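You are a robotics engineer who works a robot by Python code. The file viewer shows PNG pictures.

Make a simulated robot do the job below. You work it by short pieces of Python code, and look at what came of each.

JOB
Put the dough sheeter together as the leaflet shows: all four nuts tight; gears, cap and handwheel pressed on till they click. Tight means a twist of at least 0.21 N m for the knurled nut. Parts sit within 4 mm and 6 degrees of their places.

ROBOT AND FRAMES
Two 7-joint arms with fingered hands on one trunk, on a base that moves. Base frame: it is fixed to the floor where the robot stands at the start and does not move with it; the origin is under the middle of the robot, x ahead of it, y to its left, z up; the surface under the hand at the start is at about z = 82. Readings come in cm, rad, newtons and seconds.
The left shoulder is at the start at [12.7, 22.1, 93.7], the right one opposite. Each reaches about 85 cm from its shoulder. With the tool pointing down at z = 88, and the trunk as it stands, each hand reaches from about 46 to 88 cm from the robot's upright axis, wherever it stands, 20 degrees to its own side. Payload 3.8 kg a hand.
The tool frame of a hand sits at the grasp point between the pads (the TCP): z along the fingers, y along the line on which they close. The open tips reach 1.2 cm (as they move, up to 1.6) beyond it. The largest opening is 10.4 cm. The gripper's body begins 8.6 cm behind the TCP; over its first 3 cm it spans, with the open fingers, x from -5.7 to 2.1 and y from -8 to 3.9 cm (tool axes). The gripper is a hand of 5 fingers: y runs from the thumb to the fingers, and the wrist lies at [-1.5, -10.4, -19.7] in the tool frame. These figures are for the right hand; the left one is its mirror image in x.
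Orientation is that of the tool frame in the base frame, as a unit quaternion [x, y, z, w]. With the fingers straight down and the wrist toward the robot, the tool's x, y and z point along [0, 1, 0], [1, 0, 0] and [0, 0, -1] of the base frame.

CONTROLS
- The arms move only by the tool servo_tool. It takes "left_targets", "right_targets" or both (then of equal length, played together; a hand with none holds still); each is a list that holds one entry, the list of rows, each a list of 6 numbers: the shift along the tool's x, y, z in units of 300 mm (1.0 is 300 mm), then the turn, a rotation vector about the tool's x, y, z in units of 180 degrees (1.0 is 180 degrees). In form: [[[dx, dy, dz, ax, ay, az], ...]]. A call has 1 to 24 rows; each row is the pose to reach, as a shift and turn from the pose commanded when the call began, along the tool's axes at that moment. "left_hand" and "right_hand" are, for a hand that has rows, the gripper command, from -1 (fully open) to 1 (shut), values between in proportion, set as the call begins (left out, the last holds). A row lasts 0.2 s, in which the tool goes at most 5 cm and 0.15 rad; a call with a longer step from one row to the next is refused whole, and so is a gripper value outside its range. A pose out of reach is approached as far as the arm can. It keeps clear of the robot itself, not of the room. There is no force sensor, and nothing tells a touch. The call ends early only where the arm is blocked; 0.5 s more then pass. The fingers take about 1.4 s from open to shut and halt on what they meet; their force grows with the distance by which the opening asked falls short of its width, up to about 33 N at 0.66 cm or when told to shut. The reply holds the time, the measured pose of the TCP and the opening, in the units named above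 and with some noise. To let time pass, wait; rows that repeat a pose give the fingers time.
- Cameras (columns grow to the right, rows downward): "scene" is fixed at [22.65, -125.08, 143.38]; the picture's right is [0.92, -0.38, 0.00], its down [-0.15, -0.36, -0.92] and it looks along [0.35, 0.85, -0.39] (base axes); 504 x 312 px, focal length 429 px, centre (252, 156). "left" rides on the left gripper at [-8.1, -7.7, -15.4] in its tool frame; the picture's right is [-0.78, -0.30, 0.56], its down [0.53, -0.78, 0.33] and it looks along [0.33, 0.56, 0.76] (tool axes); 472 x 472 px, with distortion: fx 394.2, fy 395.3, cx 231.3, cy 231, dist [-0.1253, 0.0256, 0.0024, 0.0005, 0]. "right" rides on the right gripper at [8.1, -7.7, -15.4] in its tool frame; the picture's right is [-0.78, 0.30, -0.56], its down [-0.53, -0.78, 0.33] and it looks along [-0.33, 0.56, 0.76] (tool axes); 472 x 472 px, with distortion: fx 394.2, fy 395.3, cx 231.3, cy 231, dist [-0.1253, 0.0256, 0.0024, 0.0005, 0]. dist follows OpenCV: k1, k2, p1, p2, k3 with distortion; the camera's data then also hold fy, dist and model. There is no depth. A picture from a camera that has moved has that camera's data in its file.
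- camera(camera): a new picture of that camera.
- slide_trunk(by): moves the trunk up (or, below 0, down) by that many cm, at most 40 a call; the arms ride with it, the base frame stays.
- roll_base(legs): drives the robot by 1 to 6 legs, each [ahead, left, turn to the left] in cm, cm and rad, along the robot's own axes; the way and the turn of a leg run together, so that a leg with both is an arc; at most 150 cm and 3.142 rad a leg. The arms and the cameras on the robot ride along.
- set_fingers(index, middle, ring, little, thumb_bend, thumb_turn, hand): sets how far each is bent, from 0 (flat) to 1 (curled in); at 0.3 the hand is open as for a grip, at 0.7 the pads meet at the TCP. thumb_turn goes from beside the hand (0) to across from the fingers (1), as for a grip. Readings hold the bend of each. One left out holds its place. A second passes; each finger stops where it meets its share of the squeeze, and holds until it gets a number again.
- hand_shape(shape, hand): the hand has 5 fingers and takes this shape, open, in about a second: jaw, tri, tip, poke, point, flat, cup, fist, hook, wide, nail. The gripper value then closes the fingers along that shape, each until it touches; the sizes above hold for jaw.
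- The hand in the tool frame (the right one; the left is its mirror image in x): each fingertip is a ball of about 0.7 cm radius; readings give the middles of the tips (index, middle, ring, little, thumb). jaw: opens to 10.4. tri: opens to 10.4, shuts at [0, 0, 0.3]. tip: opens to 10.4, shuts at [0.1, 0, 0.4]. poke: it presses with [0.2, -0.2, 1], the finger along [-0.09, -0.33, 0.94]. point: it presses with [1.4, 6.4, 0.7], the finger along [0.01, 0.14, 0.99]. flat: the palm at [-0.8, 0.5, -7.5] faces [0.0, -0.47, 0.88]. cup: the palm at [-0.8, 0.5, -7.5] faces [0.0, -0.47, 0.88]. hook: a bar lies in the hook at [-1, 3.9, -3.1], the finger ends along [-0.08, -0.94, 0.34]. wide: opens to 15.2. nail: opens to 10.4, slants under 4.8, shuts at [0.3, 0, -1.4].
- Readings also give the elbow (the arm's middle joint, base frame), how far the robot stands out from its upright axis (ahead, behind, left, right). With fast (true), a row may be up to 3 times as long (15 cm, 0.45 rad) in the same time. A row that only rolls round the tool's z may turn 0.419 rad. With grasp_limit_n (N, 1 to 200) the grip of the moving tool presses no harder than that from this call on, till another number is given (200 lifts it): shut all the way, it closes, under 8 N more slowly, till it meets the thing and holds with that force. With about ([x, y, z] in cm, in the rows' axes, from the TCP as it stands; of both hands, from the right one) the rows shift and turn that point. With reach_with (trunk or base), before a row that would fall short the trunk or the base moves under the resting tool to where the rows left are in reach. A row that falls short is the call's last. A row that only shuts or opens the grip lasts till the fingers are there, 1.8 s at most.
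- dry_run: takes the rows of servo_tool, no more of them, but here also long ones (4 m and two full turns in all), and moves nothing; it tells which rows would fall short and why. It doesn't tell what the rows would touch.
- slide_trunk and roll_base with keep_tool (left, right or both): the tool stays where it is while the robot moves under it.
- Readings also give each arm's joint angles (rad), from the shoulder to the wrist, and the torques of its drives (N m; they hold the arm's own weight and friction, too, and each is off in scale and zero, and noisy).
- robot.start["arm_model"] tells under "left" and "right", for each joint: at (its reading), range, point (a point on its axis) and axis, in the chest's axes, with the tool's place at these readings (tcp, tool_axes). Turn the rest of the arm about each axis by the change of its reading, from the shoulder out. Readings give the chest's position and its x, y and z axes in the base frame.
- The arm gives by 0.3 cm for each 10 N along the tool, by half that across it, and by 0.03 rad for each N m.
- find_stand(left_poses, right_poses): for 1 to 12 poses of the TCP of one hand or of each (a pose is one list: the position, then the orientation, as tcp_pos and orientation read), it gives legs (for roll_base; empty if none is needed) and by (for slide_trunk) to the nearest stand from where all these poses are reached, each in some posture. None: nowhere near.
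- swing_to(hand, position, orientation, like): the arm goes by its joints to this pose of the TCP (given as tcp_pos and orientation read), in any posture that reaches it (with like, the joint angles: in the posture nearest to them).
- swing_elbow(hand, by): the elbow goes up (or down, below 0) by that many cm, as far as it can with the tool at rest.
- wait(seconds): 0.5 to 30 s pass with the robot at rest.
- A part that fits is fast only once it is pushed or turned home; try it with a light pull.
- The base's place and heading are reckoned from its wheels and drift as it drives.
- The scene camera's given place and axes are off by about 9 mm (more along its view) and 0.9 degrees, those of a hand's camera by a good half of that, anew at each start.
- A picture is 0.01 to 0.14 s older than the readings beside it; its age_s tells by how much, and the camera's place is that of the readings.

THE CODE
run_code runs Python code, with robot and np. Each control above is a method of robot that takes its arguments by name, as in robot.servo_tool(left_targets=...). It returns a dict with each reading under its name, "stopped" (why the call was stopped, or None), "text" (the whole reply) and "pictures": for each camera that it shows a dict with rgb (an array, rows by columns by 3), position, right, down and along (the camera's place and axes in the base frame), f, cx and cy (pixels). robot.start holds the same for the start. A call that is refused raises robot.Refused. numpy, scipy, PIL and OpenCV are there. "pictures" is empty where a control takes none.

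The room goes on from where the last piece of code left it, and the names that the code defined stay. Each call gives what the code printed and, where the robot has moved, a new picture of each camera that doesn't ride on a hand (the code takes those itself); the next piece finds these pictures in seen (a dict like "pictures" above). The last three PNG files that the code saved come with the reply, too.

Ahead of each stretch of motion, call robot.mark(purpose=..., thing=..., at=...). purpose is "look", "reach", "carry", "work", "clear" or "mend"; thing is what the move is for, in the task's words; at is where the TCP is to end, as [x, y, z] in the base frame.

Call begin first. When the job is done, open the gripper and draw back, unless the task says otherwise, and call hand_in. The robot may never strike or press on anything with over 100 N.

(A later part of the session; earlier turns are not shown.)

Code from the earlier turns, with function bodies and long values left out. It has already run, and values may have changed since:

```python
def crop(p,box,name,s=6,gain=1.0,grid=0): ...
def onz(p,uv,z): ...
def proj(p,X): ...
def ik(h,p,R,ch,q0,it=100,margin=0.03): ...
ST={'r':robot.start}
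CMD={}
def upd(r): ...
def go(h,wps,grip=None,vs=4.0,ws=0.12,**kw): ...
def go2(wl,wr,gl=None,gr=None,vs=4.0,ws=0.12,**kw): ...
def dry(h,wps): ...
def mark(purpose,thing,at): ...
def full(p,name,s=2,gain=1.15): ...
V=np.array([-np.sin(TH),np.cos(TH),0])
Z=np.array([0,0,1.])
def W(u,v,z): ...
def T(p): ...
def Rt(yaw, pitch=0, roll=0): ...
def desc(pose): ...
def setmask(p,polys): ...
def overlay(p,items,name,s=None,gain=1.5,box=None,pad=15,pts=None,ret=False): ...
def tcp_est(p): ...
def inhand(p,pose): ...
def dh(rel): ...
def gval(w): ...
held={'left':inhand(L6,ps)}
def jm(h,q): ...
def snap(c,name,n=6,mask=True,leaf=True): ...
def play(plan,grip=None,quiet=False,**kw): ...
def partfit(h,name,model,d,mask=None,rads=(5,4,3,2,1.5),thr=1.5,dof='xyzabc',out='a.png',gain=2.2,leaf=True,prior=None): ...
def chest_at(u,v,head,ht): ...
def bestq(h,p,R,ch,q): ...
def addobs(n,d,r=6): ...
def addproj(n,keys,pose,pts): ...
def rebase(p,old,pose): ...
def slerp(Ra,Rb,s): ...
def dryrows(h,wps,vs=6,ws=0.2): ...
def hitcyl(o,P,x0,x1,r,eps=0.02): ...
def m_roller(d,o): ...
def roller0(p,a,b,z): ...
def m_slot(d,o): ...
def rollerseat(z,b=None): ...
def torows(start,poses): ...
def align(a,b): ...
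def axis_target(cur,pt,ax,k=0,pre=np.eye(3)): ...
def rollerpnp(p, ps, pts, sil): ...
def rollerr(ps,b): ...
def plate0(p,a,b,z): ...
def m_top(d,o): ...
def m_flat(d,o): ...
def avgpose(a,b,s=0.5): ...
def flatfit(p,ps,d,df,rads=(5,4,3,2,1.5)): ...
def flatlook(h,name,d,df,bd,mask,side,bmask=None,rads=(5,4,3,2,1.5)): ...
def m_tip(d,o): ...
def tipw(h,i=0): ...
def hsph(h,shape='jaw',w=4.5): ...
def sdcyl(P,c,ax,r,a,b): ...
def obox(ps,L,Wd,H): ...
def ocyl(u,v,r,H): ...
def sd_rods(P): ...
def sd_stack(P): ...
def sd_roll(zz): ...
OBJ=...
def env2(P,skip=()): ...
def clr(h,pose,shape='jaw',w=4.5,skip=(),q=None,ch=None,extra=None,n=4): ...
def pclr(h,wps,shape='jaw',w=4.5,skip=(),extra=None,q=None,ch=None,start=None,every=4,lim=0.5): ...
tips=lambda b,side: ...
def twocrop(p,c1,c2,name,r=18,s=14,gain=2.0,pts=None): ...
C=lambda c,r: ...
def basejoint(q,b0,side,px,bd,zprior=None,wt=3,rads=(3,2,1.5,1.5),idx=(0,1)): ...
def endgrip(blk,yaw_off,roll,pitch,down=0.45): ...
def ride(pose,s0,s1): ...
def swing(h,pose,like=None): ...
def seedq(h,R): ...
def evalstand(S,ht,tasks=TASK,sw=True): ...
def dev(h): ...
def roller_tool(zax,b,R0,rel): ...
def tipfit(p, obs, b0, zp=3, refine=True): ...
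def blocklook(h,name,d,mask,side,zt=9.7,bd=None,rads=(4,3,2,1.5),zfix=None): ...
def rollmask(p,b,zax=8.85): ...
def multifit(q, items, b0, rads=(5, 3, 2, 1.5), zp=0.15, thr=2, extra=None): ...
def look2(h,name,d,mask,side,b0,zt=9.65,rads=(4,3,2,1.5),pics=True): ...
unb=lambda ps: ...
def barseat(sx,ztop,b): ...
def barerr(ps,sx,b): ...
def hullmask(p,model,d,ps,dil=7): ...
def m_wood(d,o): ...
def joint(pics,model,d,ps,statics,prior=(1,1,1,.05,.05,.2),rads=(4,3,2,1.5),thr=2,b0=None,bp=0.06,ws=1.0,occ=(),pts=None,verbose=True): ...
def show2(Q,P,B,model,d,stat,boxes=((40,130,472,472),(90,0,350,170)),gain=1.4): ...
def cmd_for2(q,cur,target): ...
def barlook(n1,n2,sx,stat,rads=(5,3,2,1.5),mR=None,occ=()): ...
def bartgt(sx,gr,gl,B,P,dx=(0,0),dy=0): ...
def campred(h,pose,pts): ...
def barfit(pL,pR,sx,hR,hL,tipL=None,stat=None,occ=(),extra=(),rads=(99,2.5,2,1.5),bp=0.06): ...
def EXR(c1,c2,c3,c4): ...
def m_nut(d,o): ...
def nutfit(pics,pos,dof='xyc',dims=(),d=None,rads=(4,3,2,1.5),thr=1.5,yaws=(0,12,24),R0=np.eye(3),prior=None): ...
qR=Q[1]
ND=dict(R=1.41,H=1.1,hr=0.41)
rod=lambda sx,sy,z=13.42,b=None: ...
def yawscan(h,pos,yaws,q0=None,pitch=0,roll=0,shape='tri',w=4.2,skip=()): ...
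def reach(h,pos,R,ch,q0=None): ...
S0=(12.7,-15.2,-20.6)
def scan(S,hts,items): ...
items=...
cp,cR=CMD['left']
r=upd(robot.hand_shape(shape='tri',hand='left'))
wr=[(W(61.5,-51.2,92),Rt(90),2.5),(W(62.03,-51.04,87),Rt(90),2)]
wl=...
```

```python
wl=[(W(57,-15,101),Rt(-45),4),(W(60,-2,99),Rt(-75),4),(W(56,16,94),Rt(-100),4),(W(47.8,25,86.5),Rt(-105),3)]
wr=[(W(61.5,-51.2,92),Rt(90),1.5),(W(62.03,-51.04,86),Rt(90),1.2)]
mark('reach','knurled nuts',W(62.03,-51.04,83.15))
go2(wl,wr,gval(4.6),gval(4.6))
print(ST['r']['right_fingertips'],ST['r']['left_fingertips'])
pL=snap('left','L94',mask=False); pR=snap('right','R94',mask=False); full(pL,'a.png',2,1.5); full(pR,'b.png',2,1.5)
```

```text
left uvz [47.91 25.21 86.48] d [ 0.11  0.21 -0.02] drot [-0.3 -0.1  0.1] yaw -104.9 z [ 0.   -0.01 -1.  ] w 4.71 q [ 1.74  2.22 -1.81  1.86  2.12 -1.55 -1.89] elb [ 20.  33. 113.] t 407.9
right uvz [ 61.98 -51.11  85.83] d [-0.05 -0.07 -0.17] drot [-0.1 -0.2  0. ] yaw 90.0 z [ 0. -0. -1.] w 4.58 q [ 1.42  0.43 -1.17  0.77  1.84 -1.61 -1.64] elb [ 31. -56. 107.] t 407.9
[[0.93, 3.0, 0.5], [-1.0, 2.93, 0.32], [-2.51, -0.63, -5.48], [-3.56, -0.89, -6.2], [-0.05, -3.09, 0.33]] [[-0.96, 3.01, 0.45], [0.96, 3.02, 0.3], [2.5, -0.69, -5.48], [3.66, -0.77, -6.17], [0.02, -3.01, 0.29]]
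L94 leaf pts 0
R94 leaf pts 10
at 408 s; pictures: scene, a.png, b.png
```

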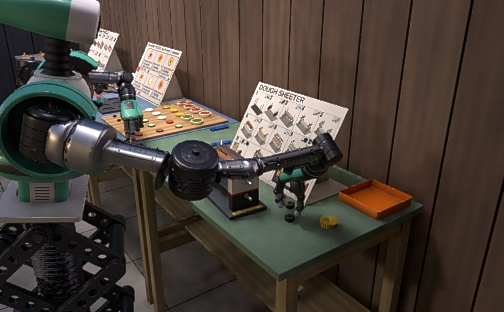

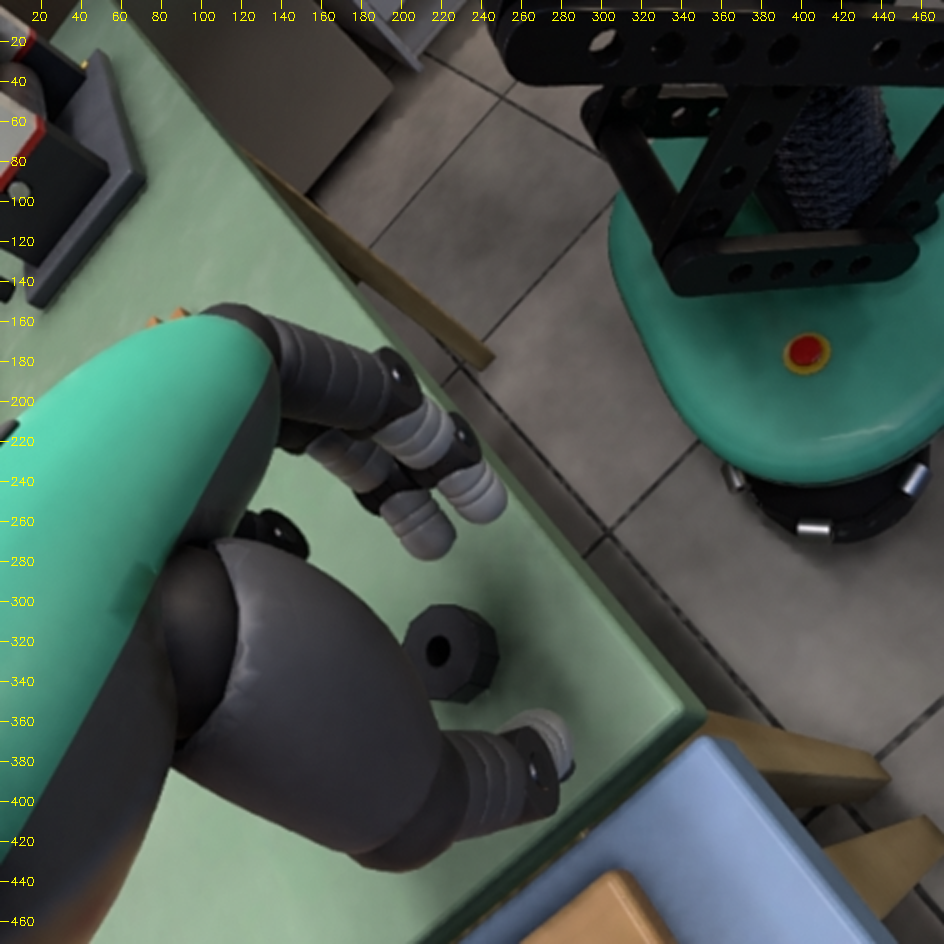

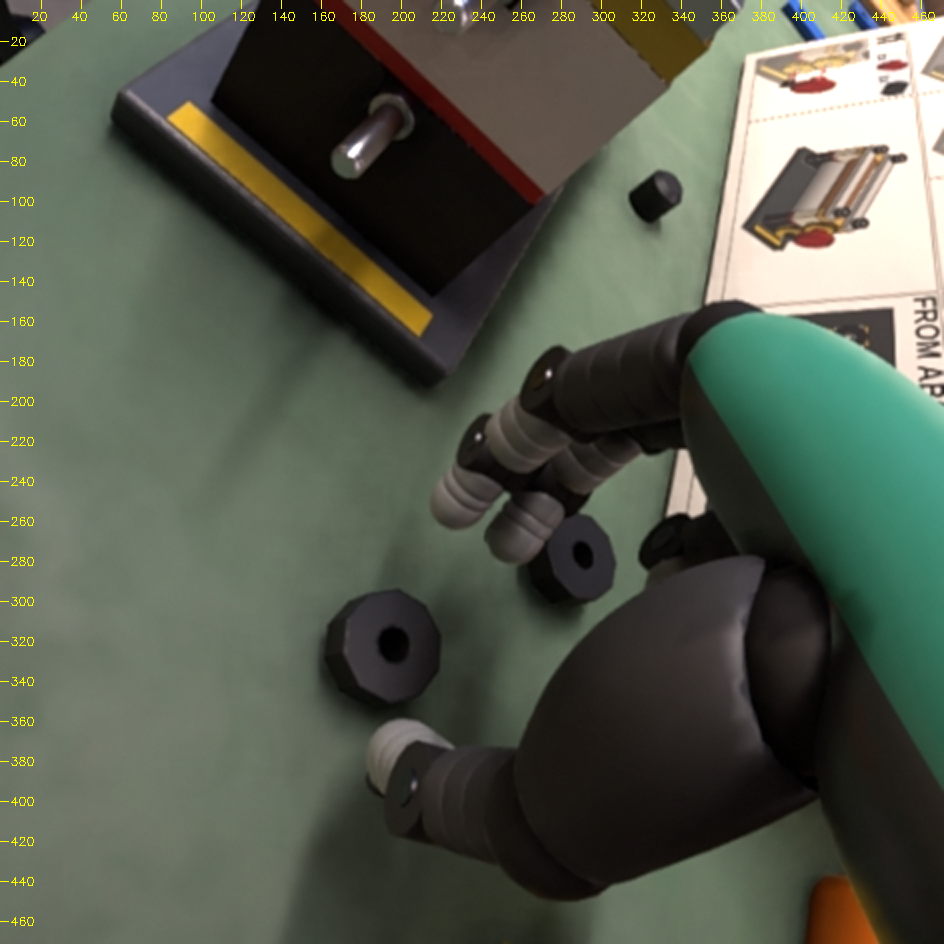

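```python
setmask(pL,[[(195,318),(205,322),(222,352),(222,365),(190,365)]]); setmask(pR,[])
for N in (8,9,10,12):
    nA,dA=nutfit([pR],onz(pR,(196.3,321.5),83.17),dims=('R','H','hr'),d=dict(ND,N=N),yaws=(0,10,20,30))
nA,dA=nutfit([pR],onz(pR,(196.3,321.5),83.17),dims=('R','H','hr'))
nD,dD=nutfit([pL],onz(pL,(218.3,325),83.17),dims=('R','H','hr'))
overlay(pR,[(m_nut,dA,nA)],'a.png',gain=2.5,box=(150,280,235,365),s=10); overlay(pL,[(m_nut,dD,nD)],'b.png',gain=2.5,box=(185,285,270,370),s=10)
for p_ in (pL,pR): print(T(tcp_est(p_)[0]),T(p_['cmd'][p_['cam']][0]))
nAb,_=nutfit([qR,pR],nA[0],dof='xyzc',dims=('R','H','hr'))
```

```text
nut uvz [ 62.14 -51.16  83.17] yaw 6.31 zaxis [0. 0. 1.] {'R': 1.436, 'H': 1.23, 'hr': 0.449, 'N': 8.0} score 40.3
nut uvz [ 62.13 -51.16  83.17] yaw 15.79 zaxis [0. 0. 1.] {'R': 1.419, 'H': 1.144, 'hr': 0.448, 'N': 9.0} score 44.6
nut uvz [ 62.14 -51.15  83.17] yaw -0.12 zaxis [0. 0. 1.] {'R': 1.431, 'H': 1.108, 'hr': 0.45, 'N': 10.0} score 64.4
nut uvz [ 62.14 -51.16  83.17] yaw 17.45 zaxis [0. 0. 1.] {'R': 1.415, 'H': 1.112, 'hr': 0.45, 'N': 12.0} score 51.3
nut uvz [ 62.14 -51.15  83.17] yaw -0.12 zaxis [0. 0. 1.] {'R': 1.431, 'H': 1.108, 'hr': 0.45} score 64.4
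nut uvz [50.82 23.06 83.17] yaw -7.47 zaxis [0. 0. 1.] {'R': 1.409, 'H': 1.103, 'hr': 0.44} score 54.6
[47.92390956 25.22818706 86.44931743] [47.8 25.  86.5]
[ 62.17487945 -51.15984056  86.01212234] [ 62.03 -51.04  86.  ]
nut uvz [ 62.38 -50.94  82.62] yaw -0.19 zaxis [0. 0. 1.] {'R': 1.474, 'H': 1.144, 'hr': 0.468} score 72.6
at 408 s; pictures: a.png, b.png
```

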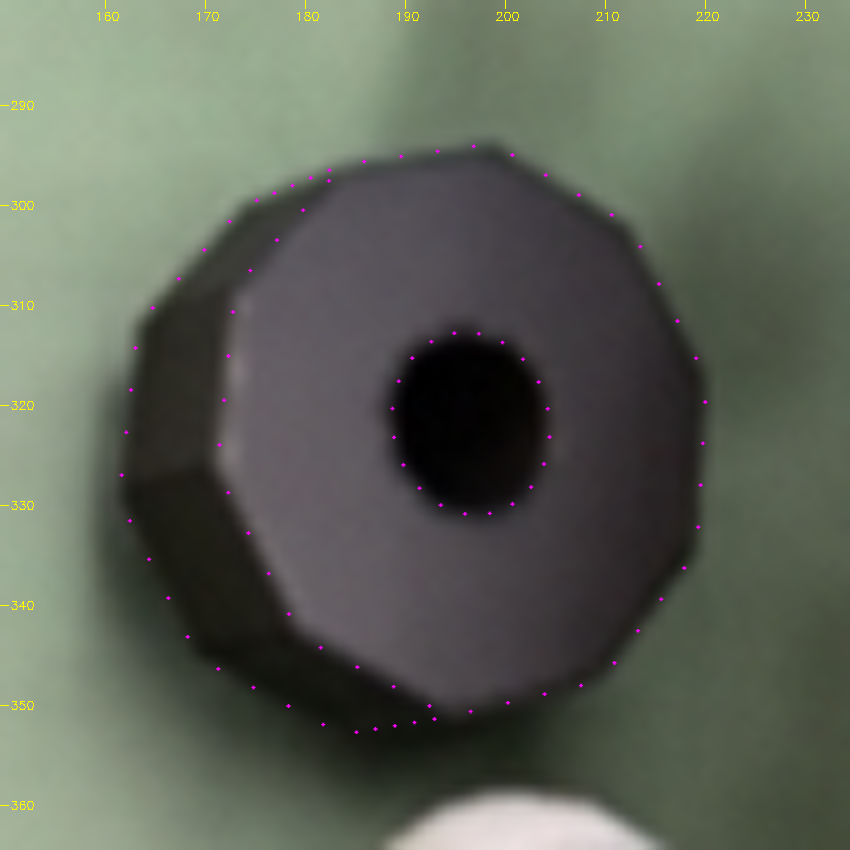

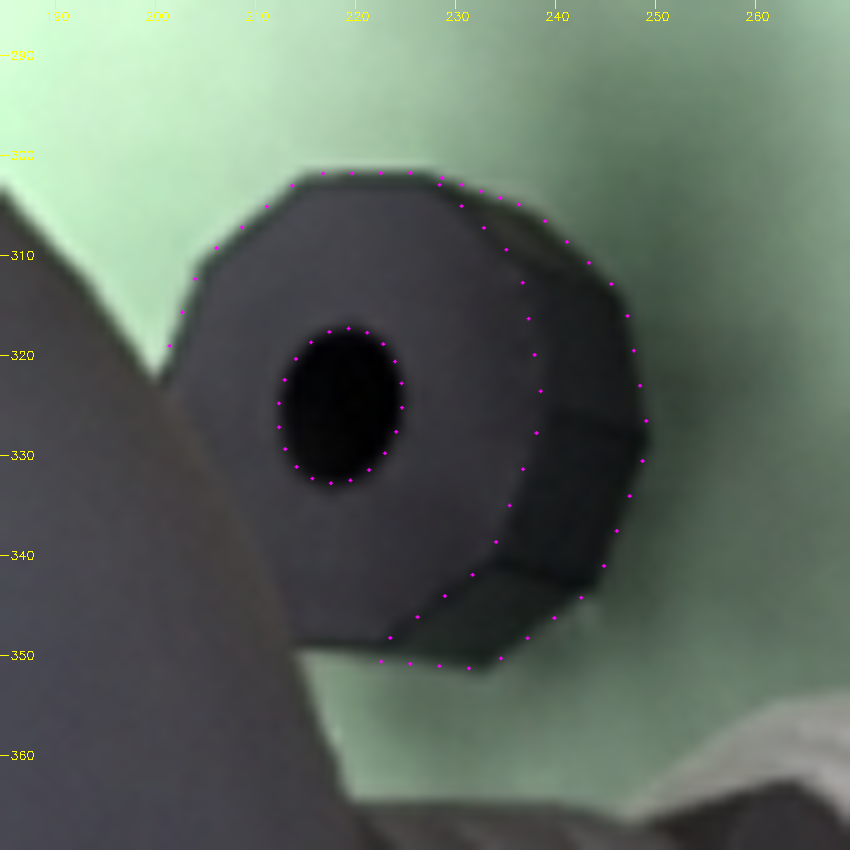

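```python
ND=dict(R=1.42,H=1.1,hr=0.445)
def pickcmd(p,nut,yaw,z=83.22,inh=(0,0.1)):
    h=p['cam']; off=p['cmd'][h][0]-tcp_est(p)[0]; R=Rt(yaw); t=nut[0]-R@np.array([inh[0],inh[1],0]); t[2]=z
    return t+off,R
cr=pickcmd(pR,nA,90); cl=pickcmd(pL,nD,-97.5); print(desc(cr),desc(cl))
wl=[(cl[0]+Z*2.2,cl[1],1.5),(cl[0],cl[1],0.8)]; wr=[(cr[0]+Z*1.5,cr[1],0.5),(cr[0],cr[1],0.5)]
dry('left',wl)
mark('reach','knurled nuts',cl[0])
go2(wl,wr)
pL=snap('left','L95',mask=False); pR=snap('right','R95',mask=False); crop(pL,(170,210,330,400),'a.png',5,2.2,grid=10); crop(pR,(150,210,310,400),'b.png',5,2.2,grid=10)
for p_ in (pL,pR): print(T(tcp_est(p_)[0]),ST['r'][p_['cam']+'_fingertips'])
```

```text
uvz [ 62.   -51.13  83.21] yaw -180.00 zaxis [ 0.  0. -1.] uvz [50.7  22.93 83.27] yaw -7.50 zaxis [ 0.  0. -1.]
every row is in reach
left 
left uvz [50.71 23.1  83.46] d [0.   0.17 0.19] drot [-0.1  0.1 -0.2] yaw -97.7 z [-0. -0. -1.] w 4.71 q [ 1.75  2.14 -1.9   1.84  2.13 -1.37 -1.78] elb [ 22.  33. 113.] t 409.6
right uvz [ 62.1  -50.95  83.18] d [ 0.11  0.18 -0.03] drot [ 0.  -0.2  0. ] yaw 90.0 z [ 0. -0. -1.] w 4.61 q [ 1.39  0.4  -1.17  0.71  1.82 -1.58 -1.7 ] elb [ 32. -55. 106.] t 409.6
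L95 leaf pts 0
R95 leaf pts 7
[50.76613868 23.0327385  83.52765831] [[-0.96, 3.01, 0.45], [0.96, 3.02, 0.3], [2.5, -0.69, -5.48], [3.66, -0.77, -6.17], [0.02, -3.01, 0.29]]
[ 62.17688828 -51.26255155  83.3041695 ] [[0.8, 3.06, 0.42], [-1.0, 2.93, 0.32], [-2.51, -0.63, -5.48], [-3.56, -0.89, -6.2], [-0.02, -3.17, 0.26]]
at 410 s; pictures: scene, a.png, b.png
```

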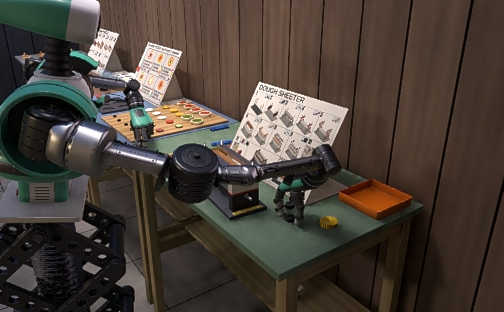

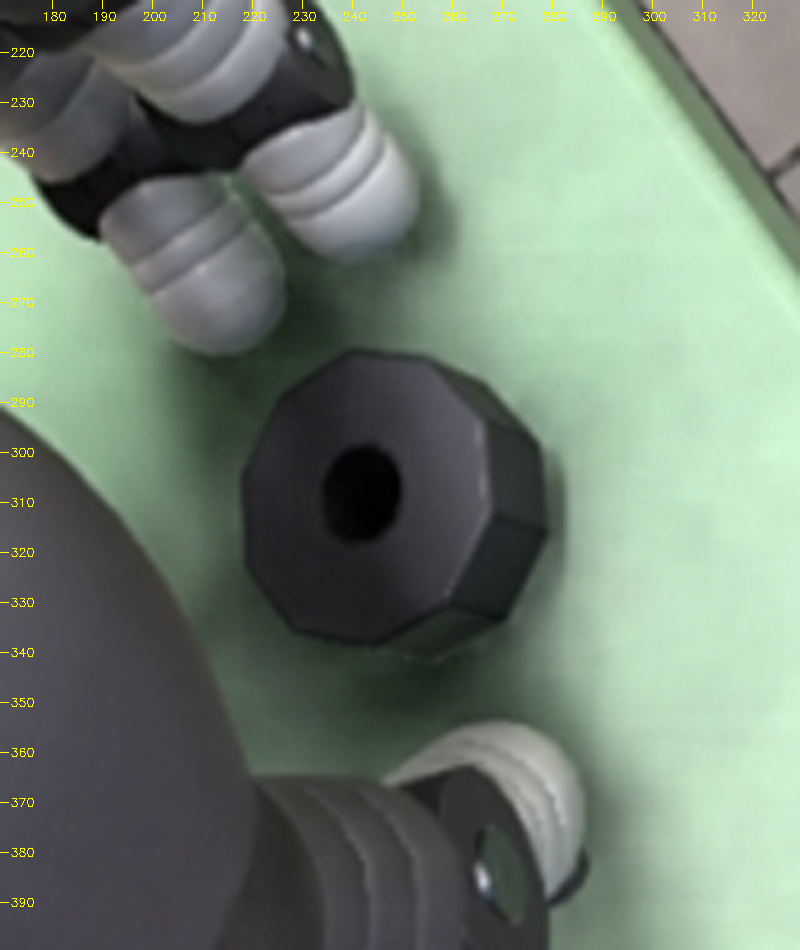

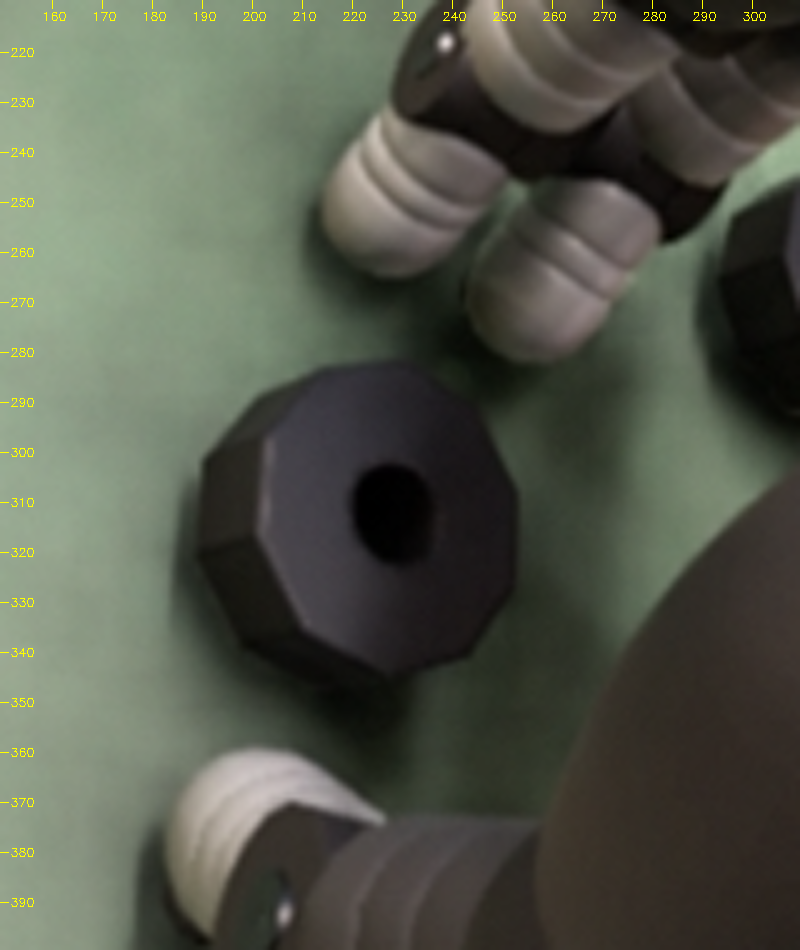

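```python
setmask(pL,[]); setmask(pR,[])
for p_,uv in ((pL,(242,308)),(pR,(228,312))):
    n_,d_=nutfit([p_],onz(p_,uv,83.17),dof='xyzc'); print(dh(inhand(p_,n_)))
    n_,d_=nutfit([p_],onz(p_,uv,83.17),dof='xyc',dims=('R','H','hr')); print(dh(inhand(p_,n_)))
```

```text
nut uvz [50.79 23.05 83.39] yaw -6.96 zaxis [0. 0. 1.] {'R': 1.42, 'H': 1.1, 'hr': 0.445} score 65.9
pos [ 0.02 -0.02  0.14] x [ 1.    -0.013 -0.002] z [-0.002  0.002 -1.   ]
nut uvz [50.88 22.93 83.17] yaw -7.00 zaxis [0. 0. 1.] {'R': 1.442, 'H': 1.105, 'hr': 0.454} score 66.7
pos [0.13 0.08 0.36] x [ 1.    -0.012 -0.002] z [-0.002  0.002 -1.   ]
nut uvz [ 62.07 -51.3   83.42] yaw -0.96 zaxis [0. 0. 1.] {'R': 1.42, 'H': 1.1, 'hr': 0.445} score 53.7
pos [ 0.1  -0.04 -0.12] x [-1.    -0.018  0.003] z [-0.003 -0.    -1.   ]
nut uvz [ 62.21 -51.18  83.17] yaw -0.99 zaxis [0. 0. 1.] {'R': 1.445, 'H': 1.113, 'hr': 0.453} score 53.9
pos [-0.03  0.08  0.13] x [-1.    -0.018  0.003] z [-0.003 -0.    -1.   ]
at 410 s; pictures: none, as the robot has not moved
```

```python
cl=(CMD['left'][0]-Z*0.2,CMD['left'][1])
go('left',[(cl[0],cl[1],0.3)])
play({'left':[CMD['left']]*2,'right':[CMD['right']]*2},{'left':1,'right':1},grasp_limit_n=15)
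print(ST['r']['right_fingertips'],ST['r']['left_fingertips'])
cr=CMD['right']; cl=CMD['left']
mark('carry','knurled nut',rod(1,-1,13.0))
go2([(cl[0]+Z*0.3,cl[1],0.15),(cl[0]+Z*2,cl[1],0.9)],[(cr[0]+Z*0.3,cr[1],0.15),(cr[0]+Z*2,cr[1],0.9)])
print(ST['r']['right_fingertips'],ST['r']['left_fingertips'])
pL=snap('left','L96',mask=False); pR=snap('right','R96',mask=False); crop(pL,(170,210,330,400),'a.png',5,2.2,grid=10); crop(pR,(150,210,310,400),'b.png',5,2.2,grid=10)
```

```text
left uvz [50.81 23.06 83.09] d [0.11 0.13 0.02] drot [-0.1  0.1 -0.2] yaw -97.7 z [-0. -0. -1.] w 4.71 q [ 1.75  2.13 -1.91  1.84  2.14 -1.37 -1.79] elb [ 22.  33. 113.] t 410.3
left uvz [50.8  23.07 83.12] d [0.1  0.15 0.05] drot [-0.1  0.1 -0.2] yaw -97.7 z [-0. -0. -1.] w 2.02 q [ 1.75  2.13 -1.91  1.84  2.13 -1.37 -1.79] elb [ 22.  33. 113.] t 412.2
right uvz [ 62.09 -50.95  83.2 ] d [ 0.1   0.18 -0.01] drot [ 0.  -0.2  0. ] yaw 90.0 z [ 0. -0. -1.] w 1.99 q [ 1.39  0.4  -1.17  0.71  1.82 -1.58 -1.7 ] elb [ 32. -55. 106.] t 412.2
[[0.94, 1.66, 0.4], [-0.88, 1.35, 0.29], [-2.56, -0.67, -5.76], [-3.61, -0.8, -6.45], [-0.12, -1.83, 0.17]] [[-0.93, 1.62, 0.41], [0.8, 1.52, 0.26], [2.52, -0.73, -5.79], [3.61, -0.79, -6.52], [-0.01, -1.75, 0.24]]
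left uvz [50.59 22.96 85.19] d [-0.11  0.03  0.12] drot [-0.1  0.1 -0.2] yaw -97.7 z [-0. -0. -1.] w 1.81 q [ 1.76  2.16 -1.85  1.86  2.13 -1.42 -1.75] elb [ 21.  33. 113.] t 413.5
right uvz [ 62.03 -51.19  85.18] d [ 0.03 -0.06 -0.03] drot [-0.1 -0.2  0. ] yaw 90.0 z [ 0. -0. -1.] w 1.83 q [ 1.41  0.43 -1.16  0.76  1.82 -1.61 -1.65] elb [ 31. -56. 107.] t 413.5
[[0.94, 1.66, 0.4], [-0.88, 1.35, 0.29], [-2.47, -0.5, -6.53], [-3.72, -0.65, -6.99], [-0.02, -1.78, 0.31]] [[-0.93, 1.62, 0.41], [0.92, 1.4, 0.31], [2.56, -0.35, -6.58], [3.68, -0.57, -6.99], [0.0, -1.94, 0.32]]
L96 leaf pts 0
R96 leaf pts 7
at 413 s; pictures: scene, a.png, b.png
```

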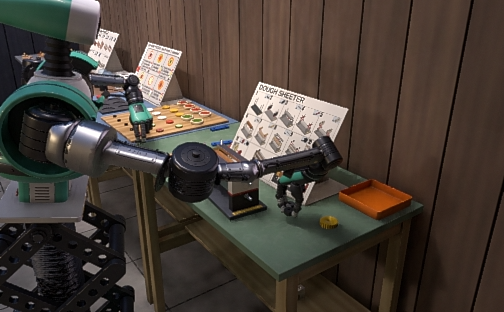

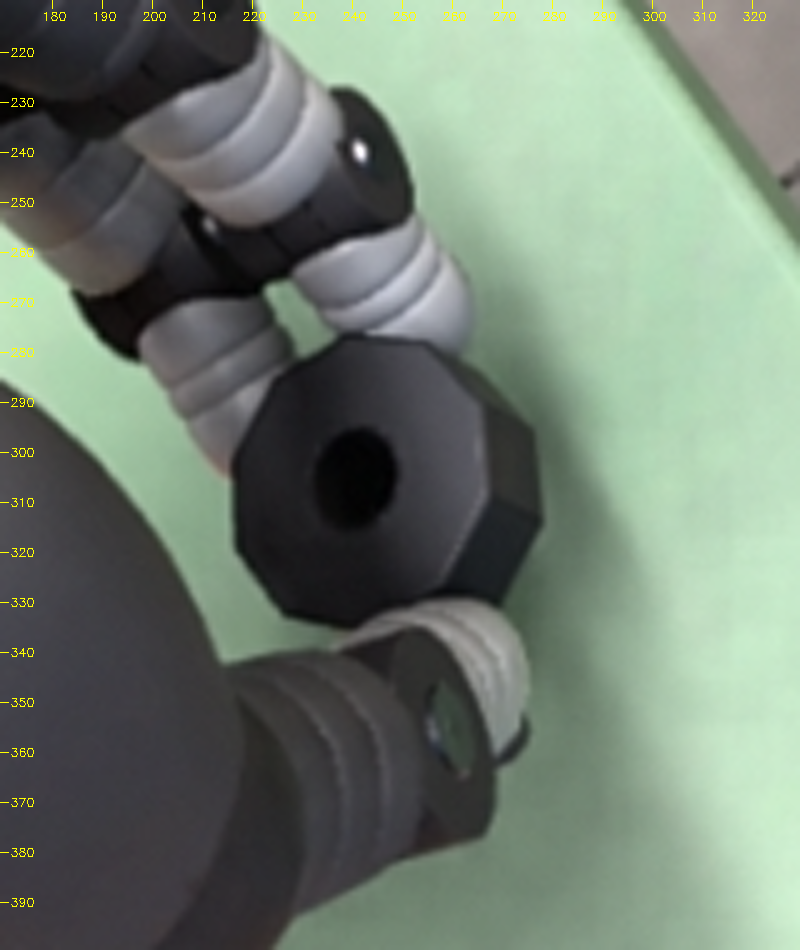

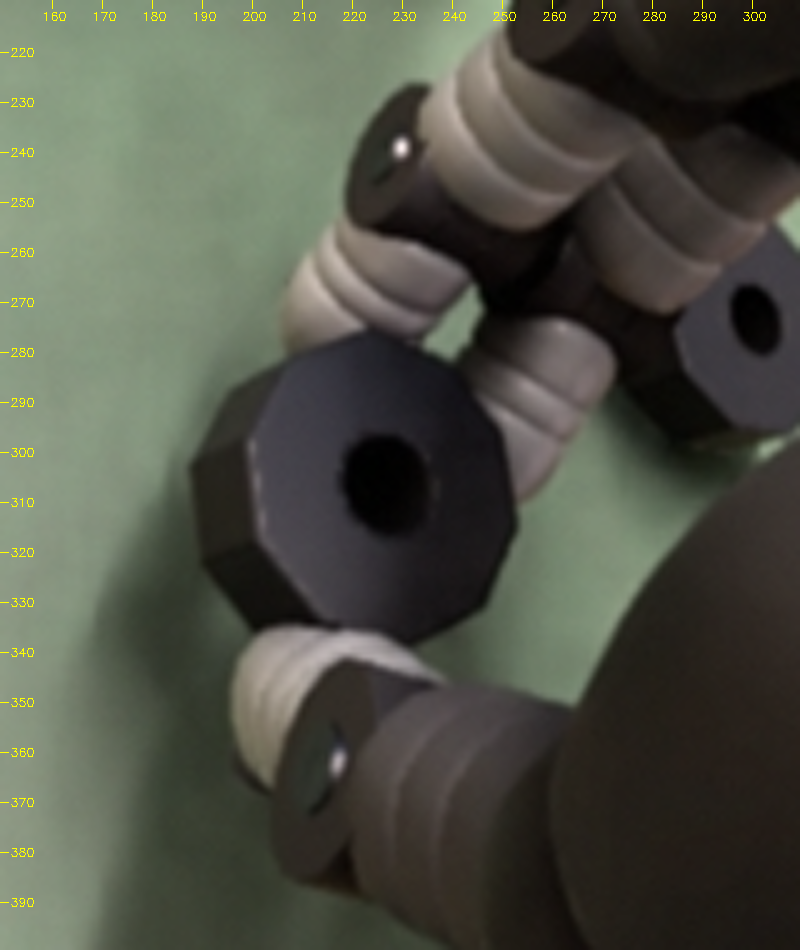

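```python
MTL=[[(235,340),(242,333),(255,328),(268,329),(276,338),(278,365),(230,365)]]
MTR=[[(194,350),(197,338),(204,333),(222,333),(236,341),(242,350),(240,365),(194,365)]]
setmask(pL,MTL); setmask(pR,MTR)
ND=dict(R=1.43,H=1.1,hr=0.45)
def nuthand(p,uv,prior=(1,1,0.3,0.06,0.06,1)):
    t,R=tcp_est(p); n_,d_=nutfit([p],onz(p,uv,t[2]-0.05),dof='xyzabc',prior=prior); ih=inhand(p,n_); print(dh(ih)); return n_,ih
nD,ihL=nuthand(pL,(240.8,305.3)); nA,ihR=nuthand(pR,(226.7,306.5))
overlay(pR,[(m_nut,ND,nA)],'a.png',gain=2.5,box=(175,262,270,357),s=10); overlay(pL,[(m_nut,ND,nD)],'b.png',gain=2.5,box=(200,260,295,355),s=10)
held['left']=ihL; held['right']=ihR
```

```text
nut uvz [50.66 22.94 85.06] yaw -7.69 zaxis [-0.035  0.003  0.999] {'R': 1.43, 'H': 1.1, 'hr': 0.45} score 57.0
pos [-0.01  0.12  0.08] x [ 0.999  0.002 -0.038] z [-0.038  0.004 -0.999]
nut uvz [ 61.85 -51.07  85.18] yaw 11.68 zaxis [-0.041  0.015  0.999] {'R': 1.43, 'H': 1.1, 'hr': 0.45} score 56.1
pos [ 0.21  0.22 -0.  ] x [-0.979  0.202 -0.034] z [ 0.038  0.013 -0.999]
at 413 s; pictures: a.png, b.png
```

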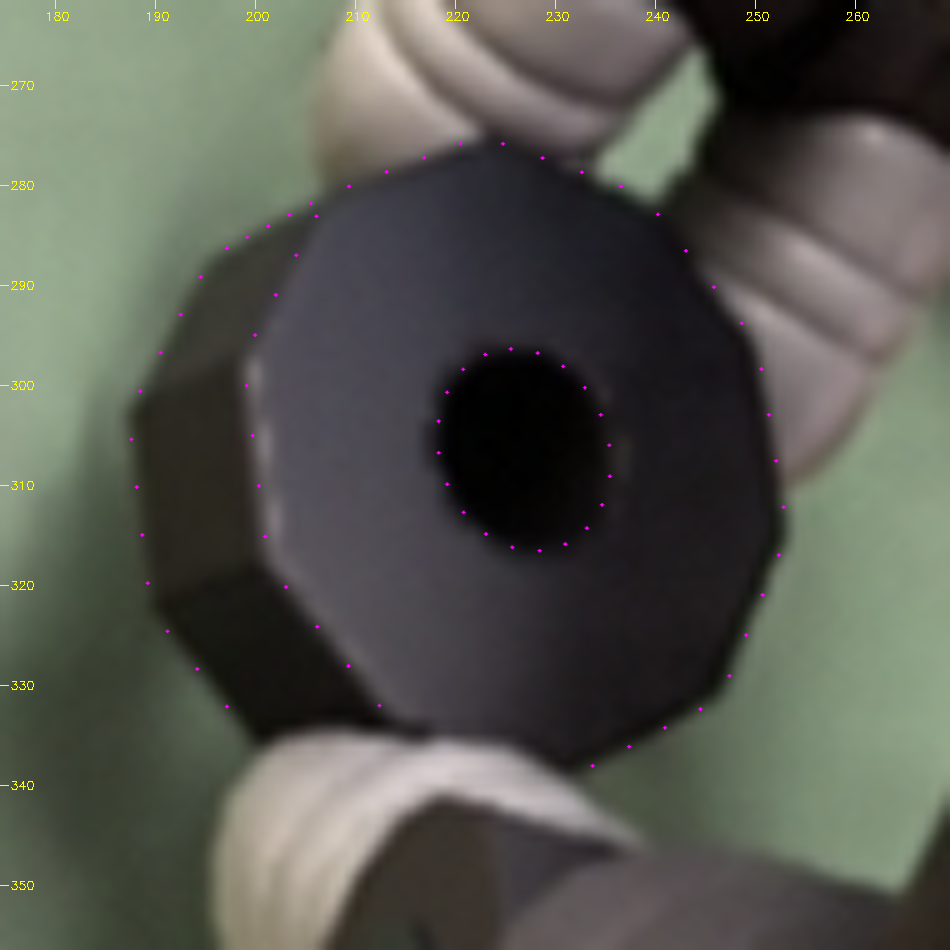

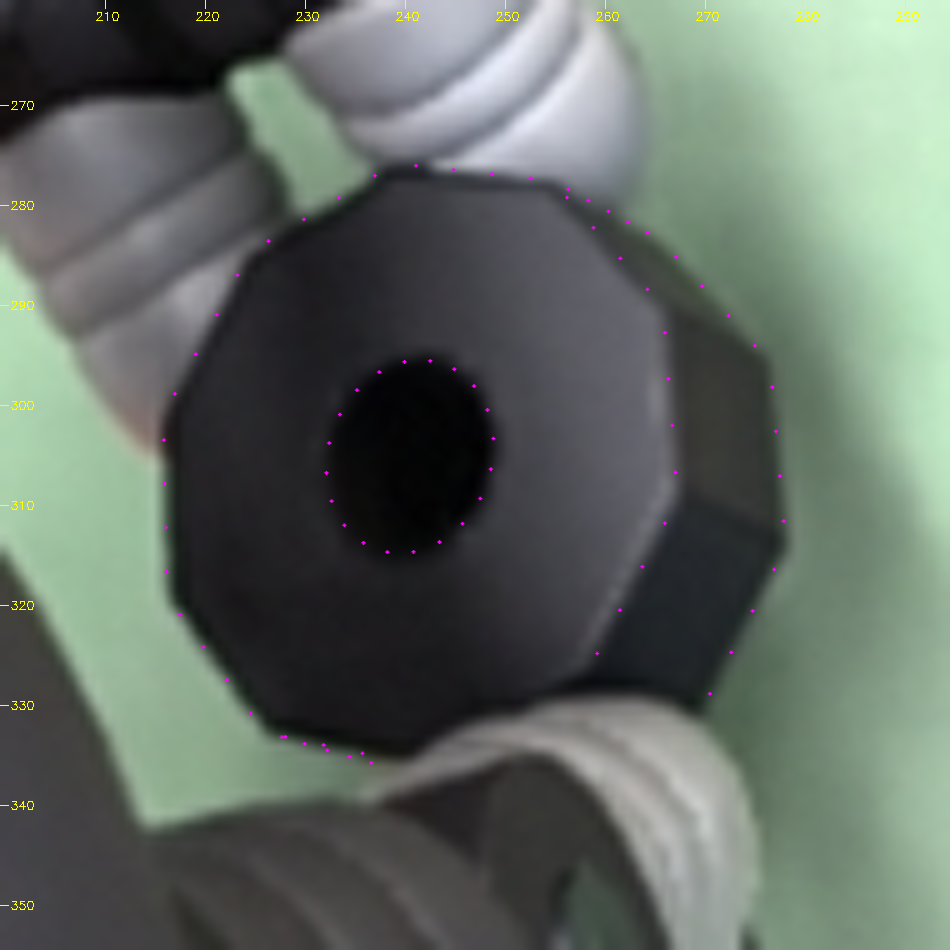

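```python
ND=dict(R=1.44,H=1.1,hr=0.452)
nD,ihL=nuthand(pL,(240.8,305.3)); nA,ihR=nuthand(pR,(226.7,306.5)); held['left']=ihL; held['right']=ihR
OBJ.pop('nutA'); OBJ.pop('nutD')
def nutcmd(h,sx,sy,yaw,gap,b=None,off=np.zeros(3)):
    R=Rt(yaw); top=rod(sx,sy,13.42+gap+1.1,b); return (top-R@held[h][0]+off,R)
tr=nutcmd('right',1,-1,122,1.6); print(desc(tr))
cr=CMD['right']; cl=CMD['left']
wr=[(W(62,-50,94),Rt(100),3.5),(W(60.5,-46,100),Rt(112),3),(tr[0],tr[1],2.5)]
wl=[(W(52,21,91),Rt(-97),3.5),(W(58,5,98),Rt(-92),4),(W(58,-8,101),Rt(-85,4),3.5)]
pclr('right',wr,'tri',2.8,every=2); pclr('left',wl,'tri',2.8,every=3); dry('right',wr); dry('left',wl)
```

```text
nut uvz [50.7  22.89 84.97] yaw -7.75 zaxis [-0.035  0.     0.999] {'R': 1.44, 'H': 1.1, 'hr': 0.452} score 56.2
pos [0.03 0.16 0.17] x [ 0.999  0.003 -0.038] z [-0.038  0.007 -0.999]
nut uvz [ 61.89 -51.02  85.09] yaw -24.28 zaxis [-0.041  0.016  0.999] {'R': 1.44, 'H': 1.1, 'hr': 0.452} score 55.4
pos [0.16 0.26 0.09] x [-0.911 -0.411 -0.04 ] z [ 0.038  0.014 -0.999]
uvz [ 58.1  -40.22  99.69] yaw -148.00 zaxis [ 0.  0. -1.]
[ 62.  -50.8  88.1] [(4.9, 'table', 'tip'), (5.0, 'nutB', 'tip'), (5.1, 'stack', 'finger')] e 0.000 jm 0.33
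[ 62. -50.  94.] [(4.9, 'barB', 'finger'), (5.3, 'stack', 'finger'), (5.7, 'rods', 'finger')] e 0.000 jm 0.19
[ 61.  -47.3  98. ] [(4.1, 'barB', 'tip'), (4.3, 'rods', 'finger'), (4.7, 'stack', 'tip')] e 0.000 jm 0.10
[ 59.7 -44.1  99.9] [(2.5, 'rods', 'tip'), (3.5, 'barB', 'tip'), (4.6, 'stack', 'tip')] e 0.000 jm 0.05
[ 58.1 -40.2  99.7] [(2.1, 'rods', 'tip'), (3.2, 'barB', 'tip'), (4.2, 'wood', 'tip')] e 0.000 jm 0.05
q [ 1.59  0.33 -1.13  1.04  1.93 -1.96 -1.63]
[51.4 22.  88. ] [(4.8, 'table', 'tip'), (22.4, 'blue1', 'curled'), (27.6, 'wheel', 'curled')] e 0.000 jm 0.41
[54.4 14.6 93.8] [(10.6, 'table', 'tip'), (21.0, 'blue1', 'curled'), (23.5, 'wheel', 'curled')] e 0.000 jm 0.49
[58.  5. 98.] [(14.8, 'table', 'tip'), (18.3, 'leaflet', 'curled'), (20.6, 'wheel', 'tip')] e 0.000 jm 0.44
[ 58.   -4.8 100.2] [(12.8, 'barF', 'finger'), (12.9, 'rods', 'finger'), (13.0, 'barB', 'finger')] e 0.000 jm 0.34
[ 58.  -8. 101.] [(10.3, 'barF', 'tip'), (10.5, 'barB', 'tip'), (10.5, 'rods', 'tip')] e 0.000 jm 0.32
q [ 1.82  1.55 -1.48  2.19  2.03 -1.09 -0.53]
every row is in reach
right 
every row is in reach
left
at 413 s; pictures: scene
```

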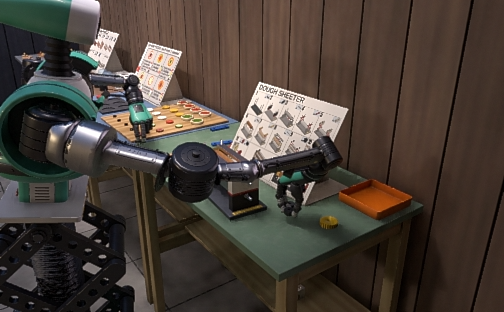

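```python
tr=nutcmd('right',1,-1,115,1.6)
wr=[(W(62,-50,94),Rt(98),3.0),(W(60.5,-46,100),Rt(108),2.5),(tr[0],tr[1],2)]
mark('carry','knurled nut',tr[0]-Z*3)
go2(wl,wr)
pL=snap('left','L97',mask=False); pR=snap('right','R97',mask=False); full(pL,'a.png',2,1.5); full(pR,'b.png',2,1.5)
```

```text
left uvz [ 58.2   -7.99 100.99] d [ 0.2   0.01 -0.01] drot [ 0.1  0.  -0.3] yaw -85.3 z [ 0.01 -0.07 -1.  ] w 1.91 q [ 1.76  1.55 -1.41  2.19  2.03 -1.1  -0.53] elb [ 39.  30. 114.] t 416.3
right uvz [ 58.12 -40.4   99.44] d [ 0.04 -0.15 -0.25] drot [-0.3 -0.1 -0. ] yaw 115.0 z [ 0.   -0.01 -1.  ] w 1.81 q [ 1.58  0.39 -1.13  1.11  1.94 -1.88 -1.52] elb [ 33. -56. 111.] t 416.3
L97 leaf pts 13
R97 leaf pts 0
at 416 s; pictures: scene, a.png, b.png
```

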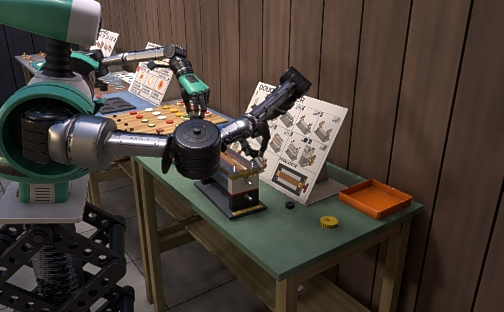

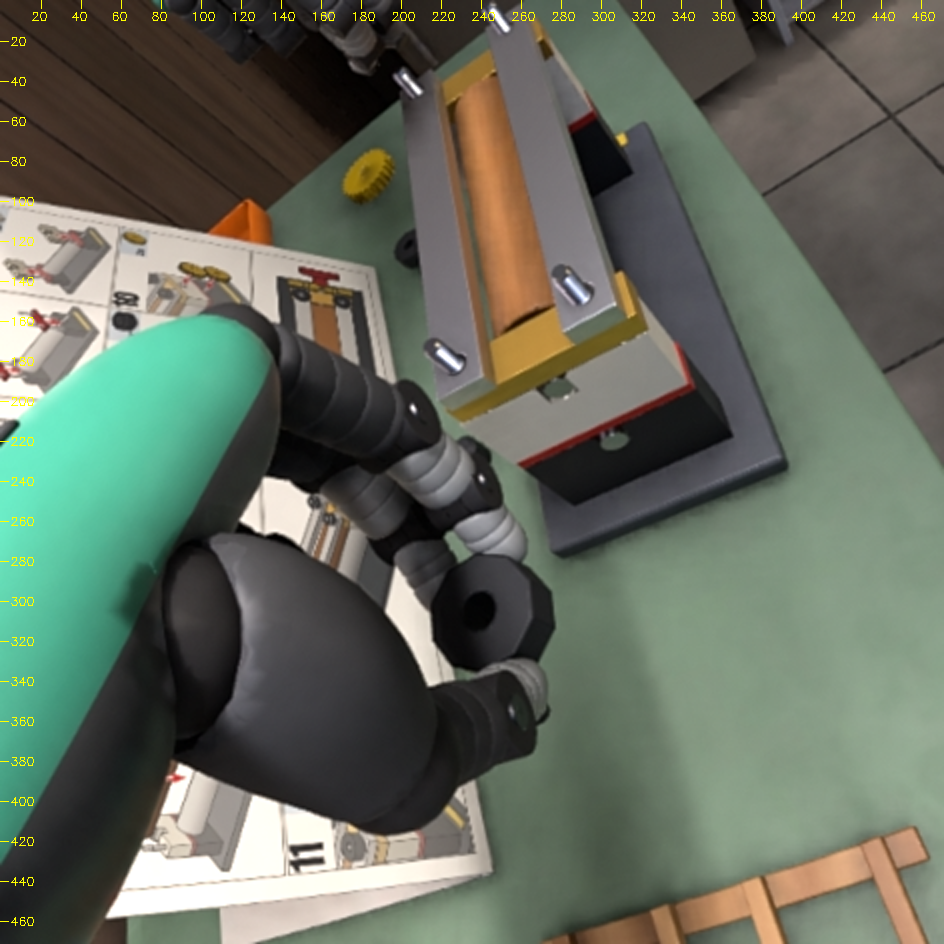

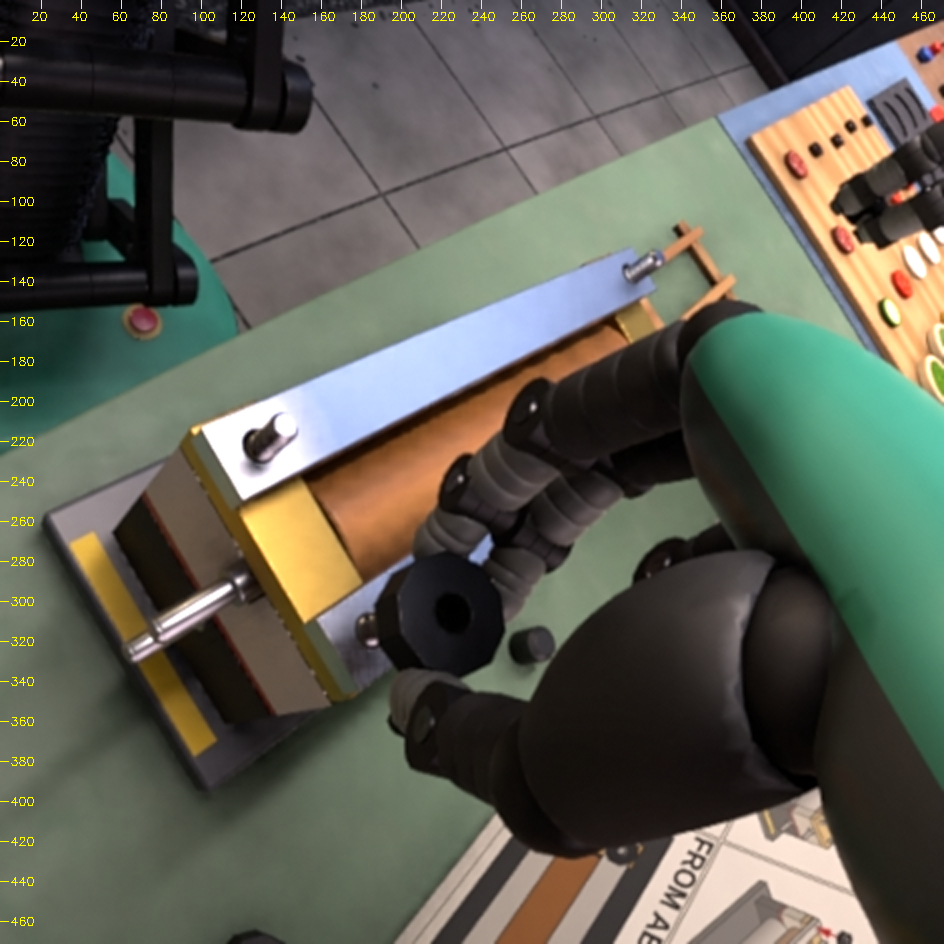

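```python
allt=np.array([rod(sx,sy) for sy in(-1,1) for sx in(1,-1)])
print(proj(pR,allt).round(1)); print(proj(pL,allt).round(1))
t,R=tcp_est(pR); nn=t+R@held['right'][0]; print(proj(pL,np.array([nn,nn-Z*1.1])))
crop(pL,(150,0,270,70),'a.png',8,2.2,grid=5); crop(pR,(90,190,270,360),'b.png',6,1.3,grid=10); twocrop(pL,(219,176),(283,140),'c.png',r=18,s=12,gain=1.5,pts=allt)
```

```text
[[198.8 307.7]
 [141.7 210.8]
 [363.7 186. ]
 [328.9 127. ]]
[[198.6  34.3]
 [242.7   1.5]
 [213.9 170.6]
 [278.2 133.7]]
[[180.08759053  17.30832409]
 [187.1710623   25.06184461]]
at 416 s; pictures: a.png, b.png, c.png
```

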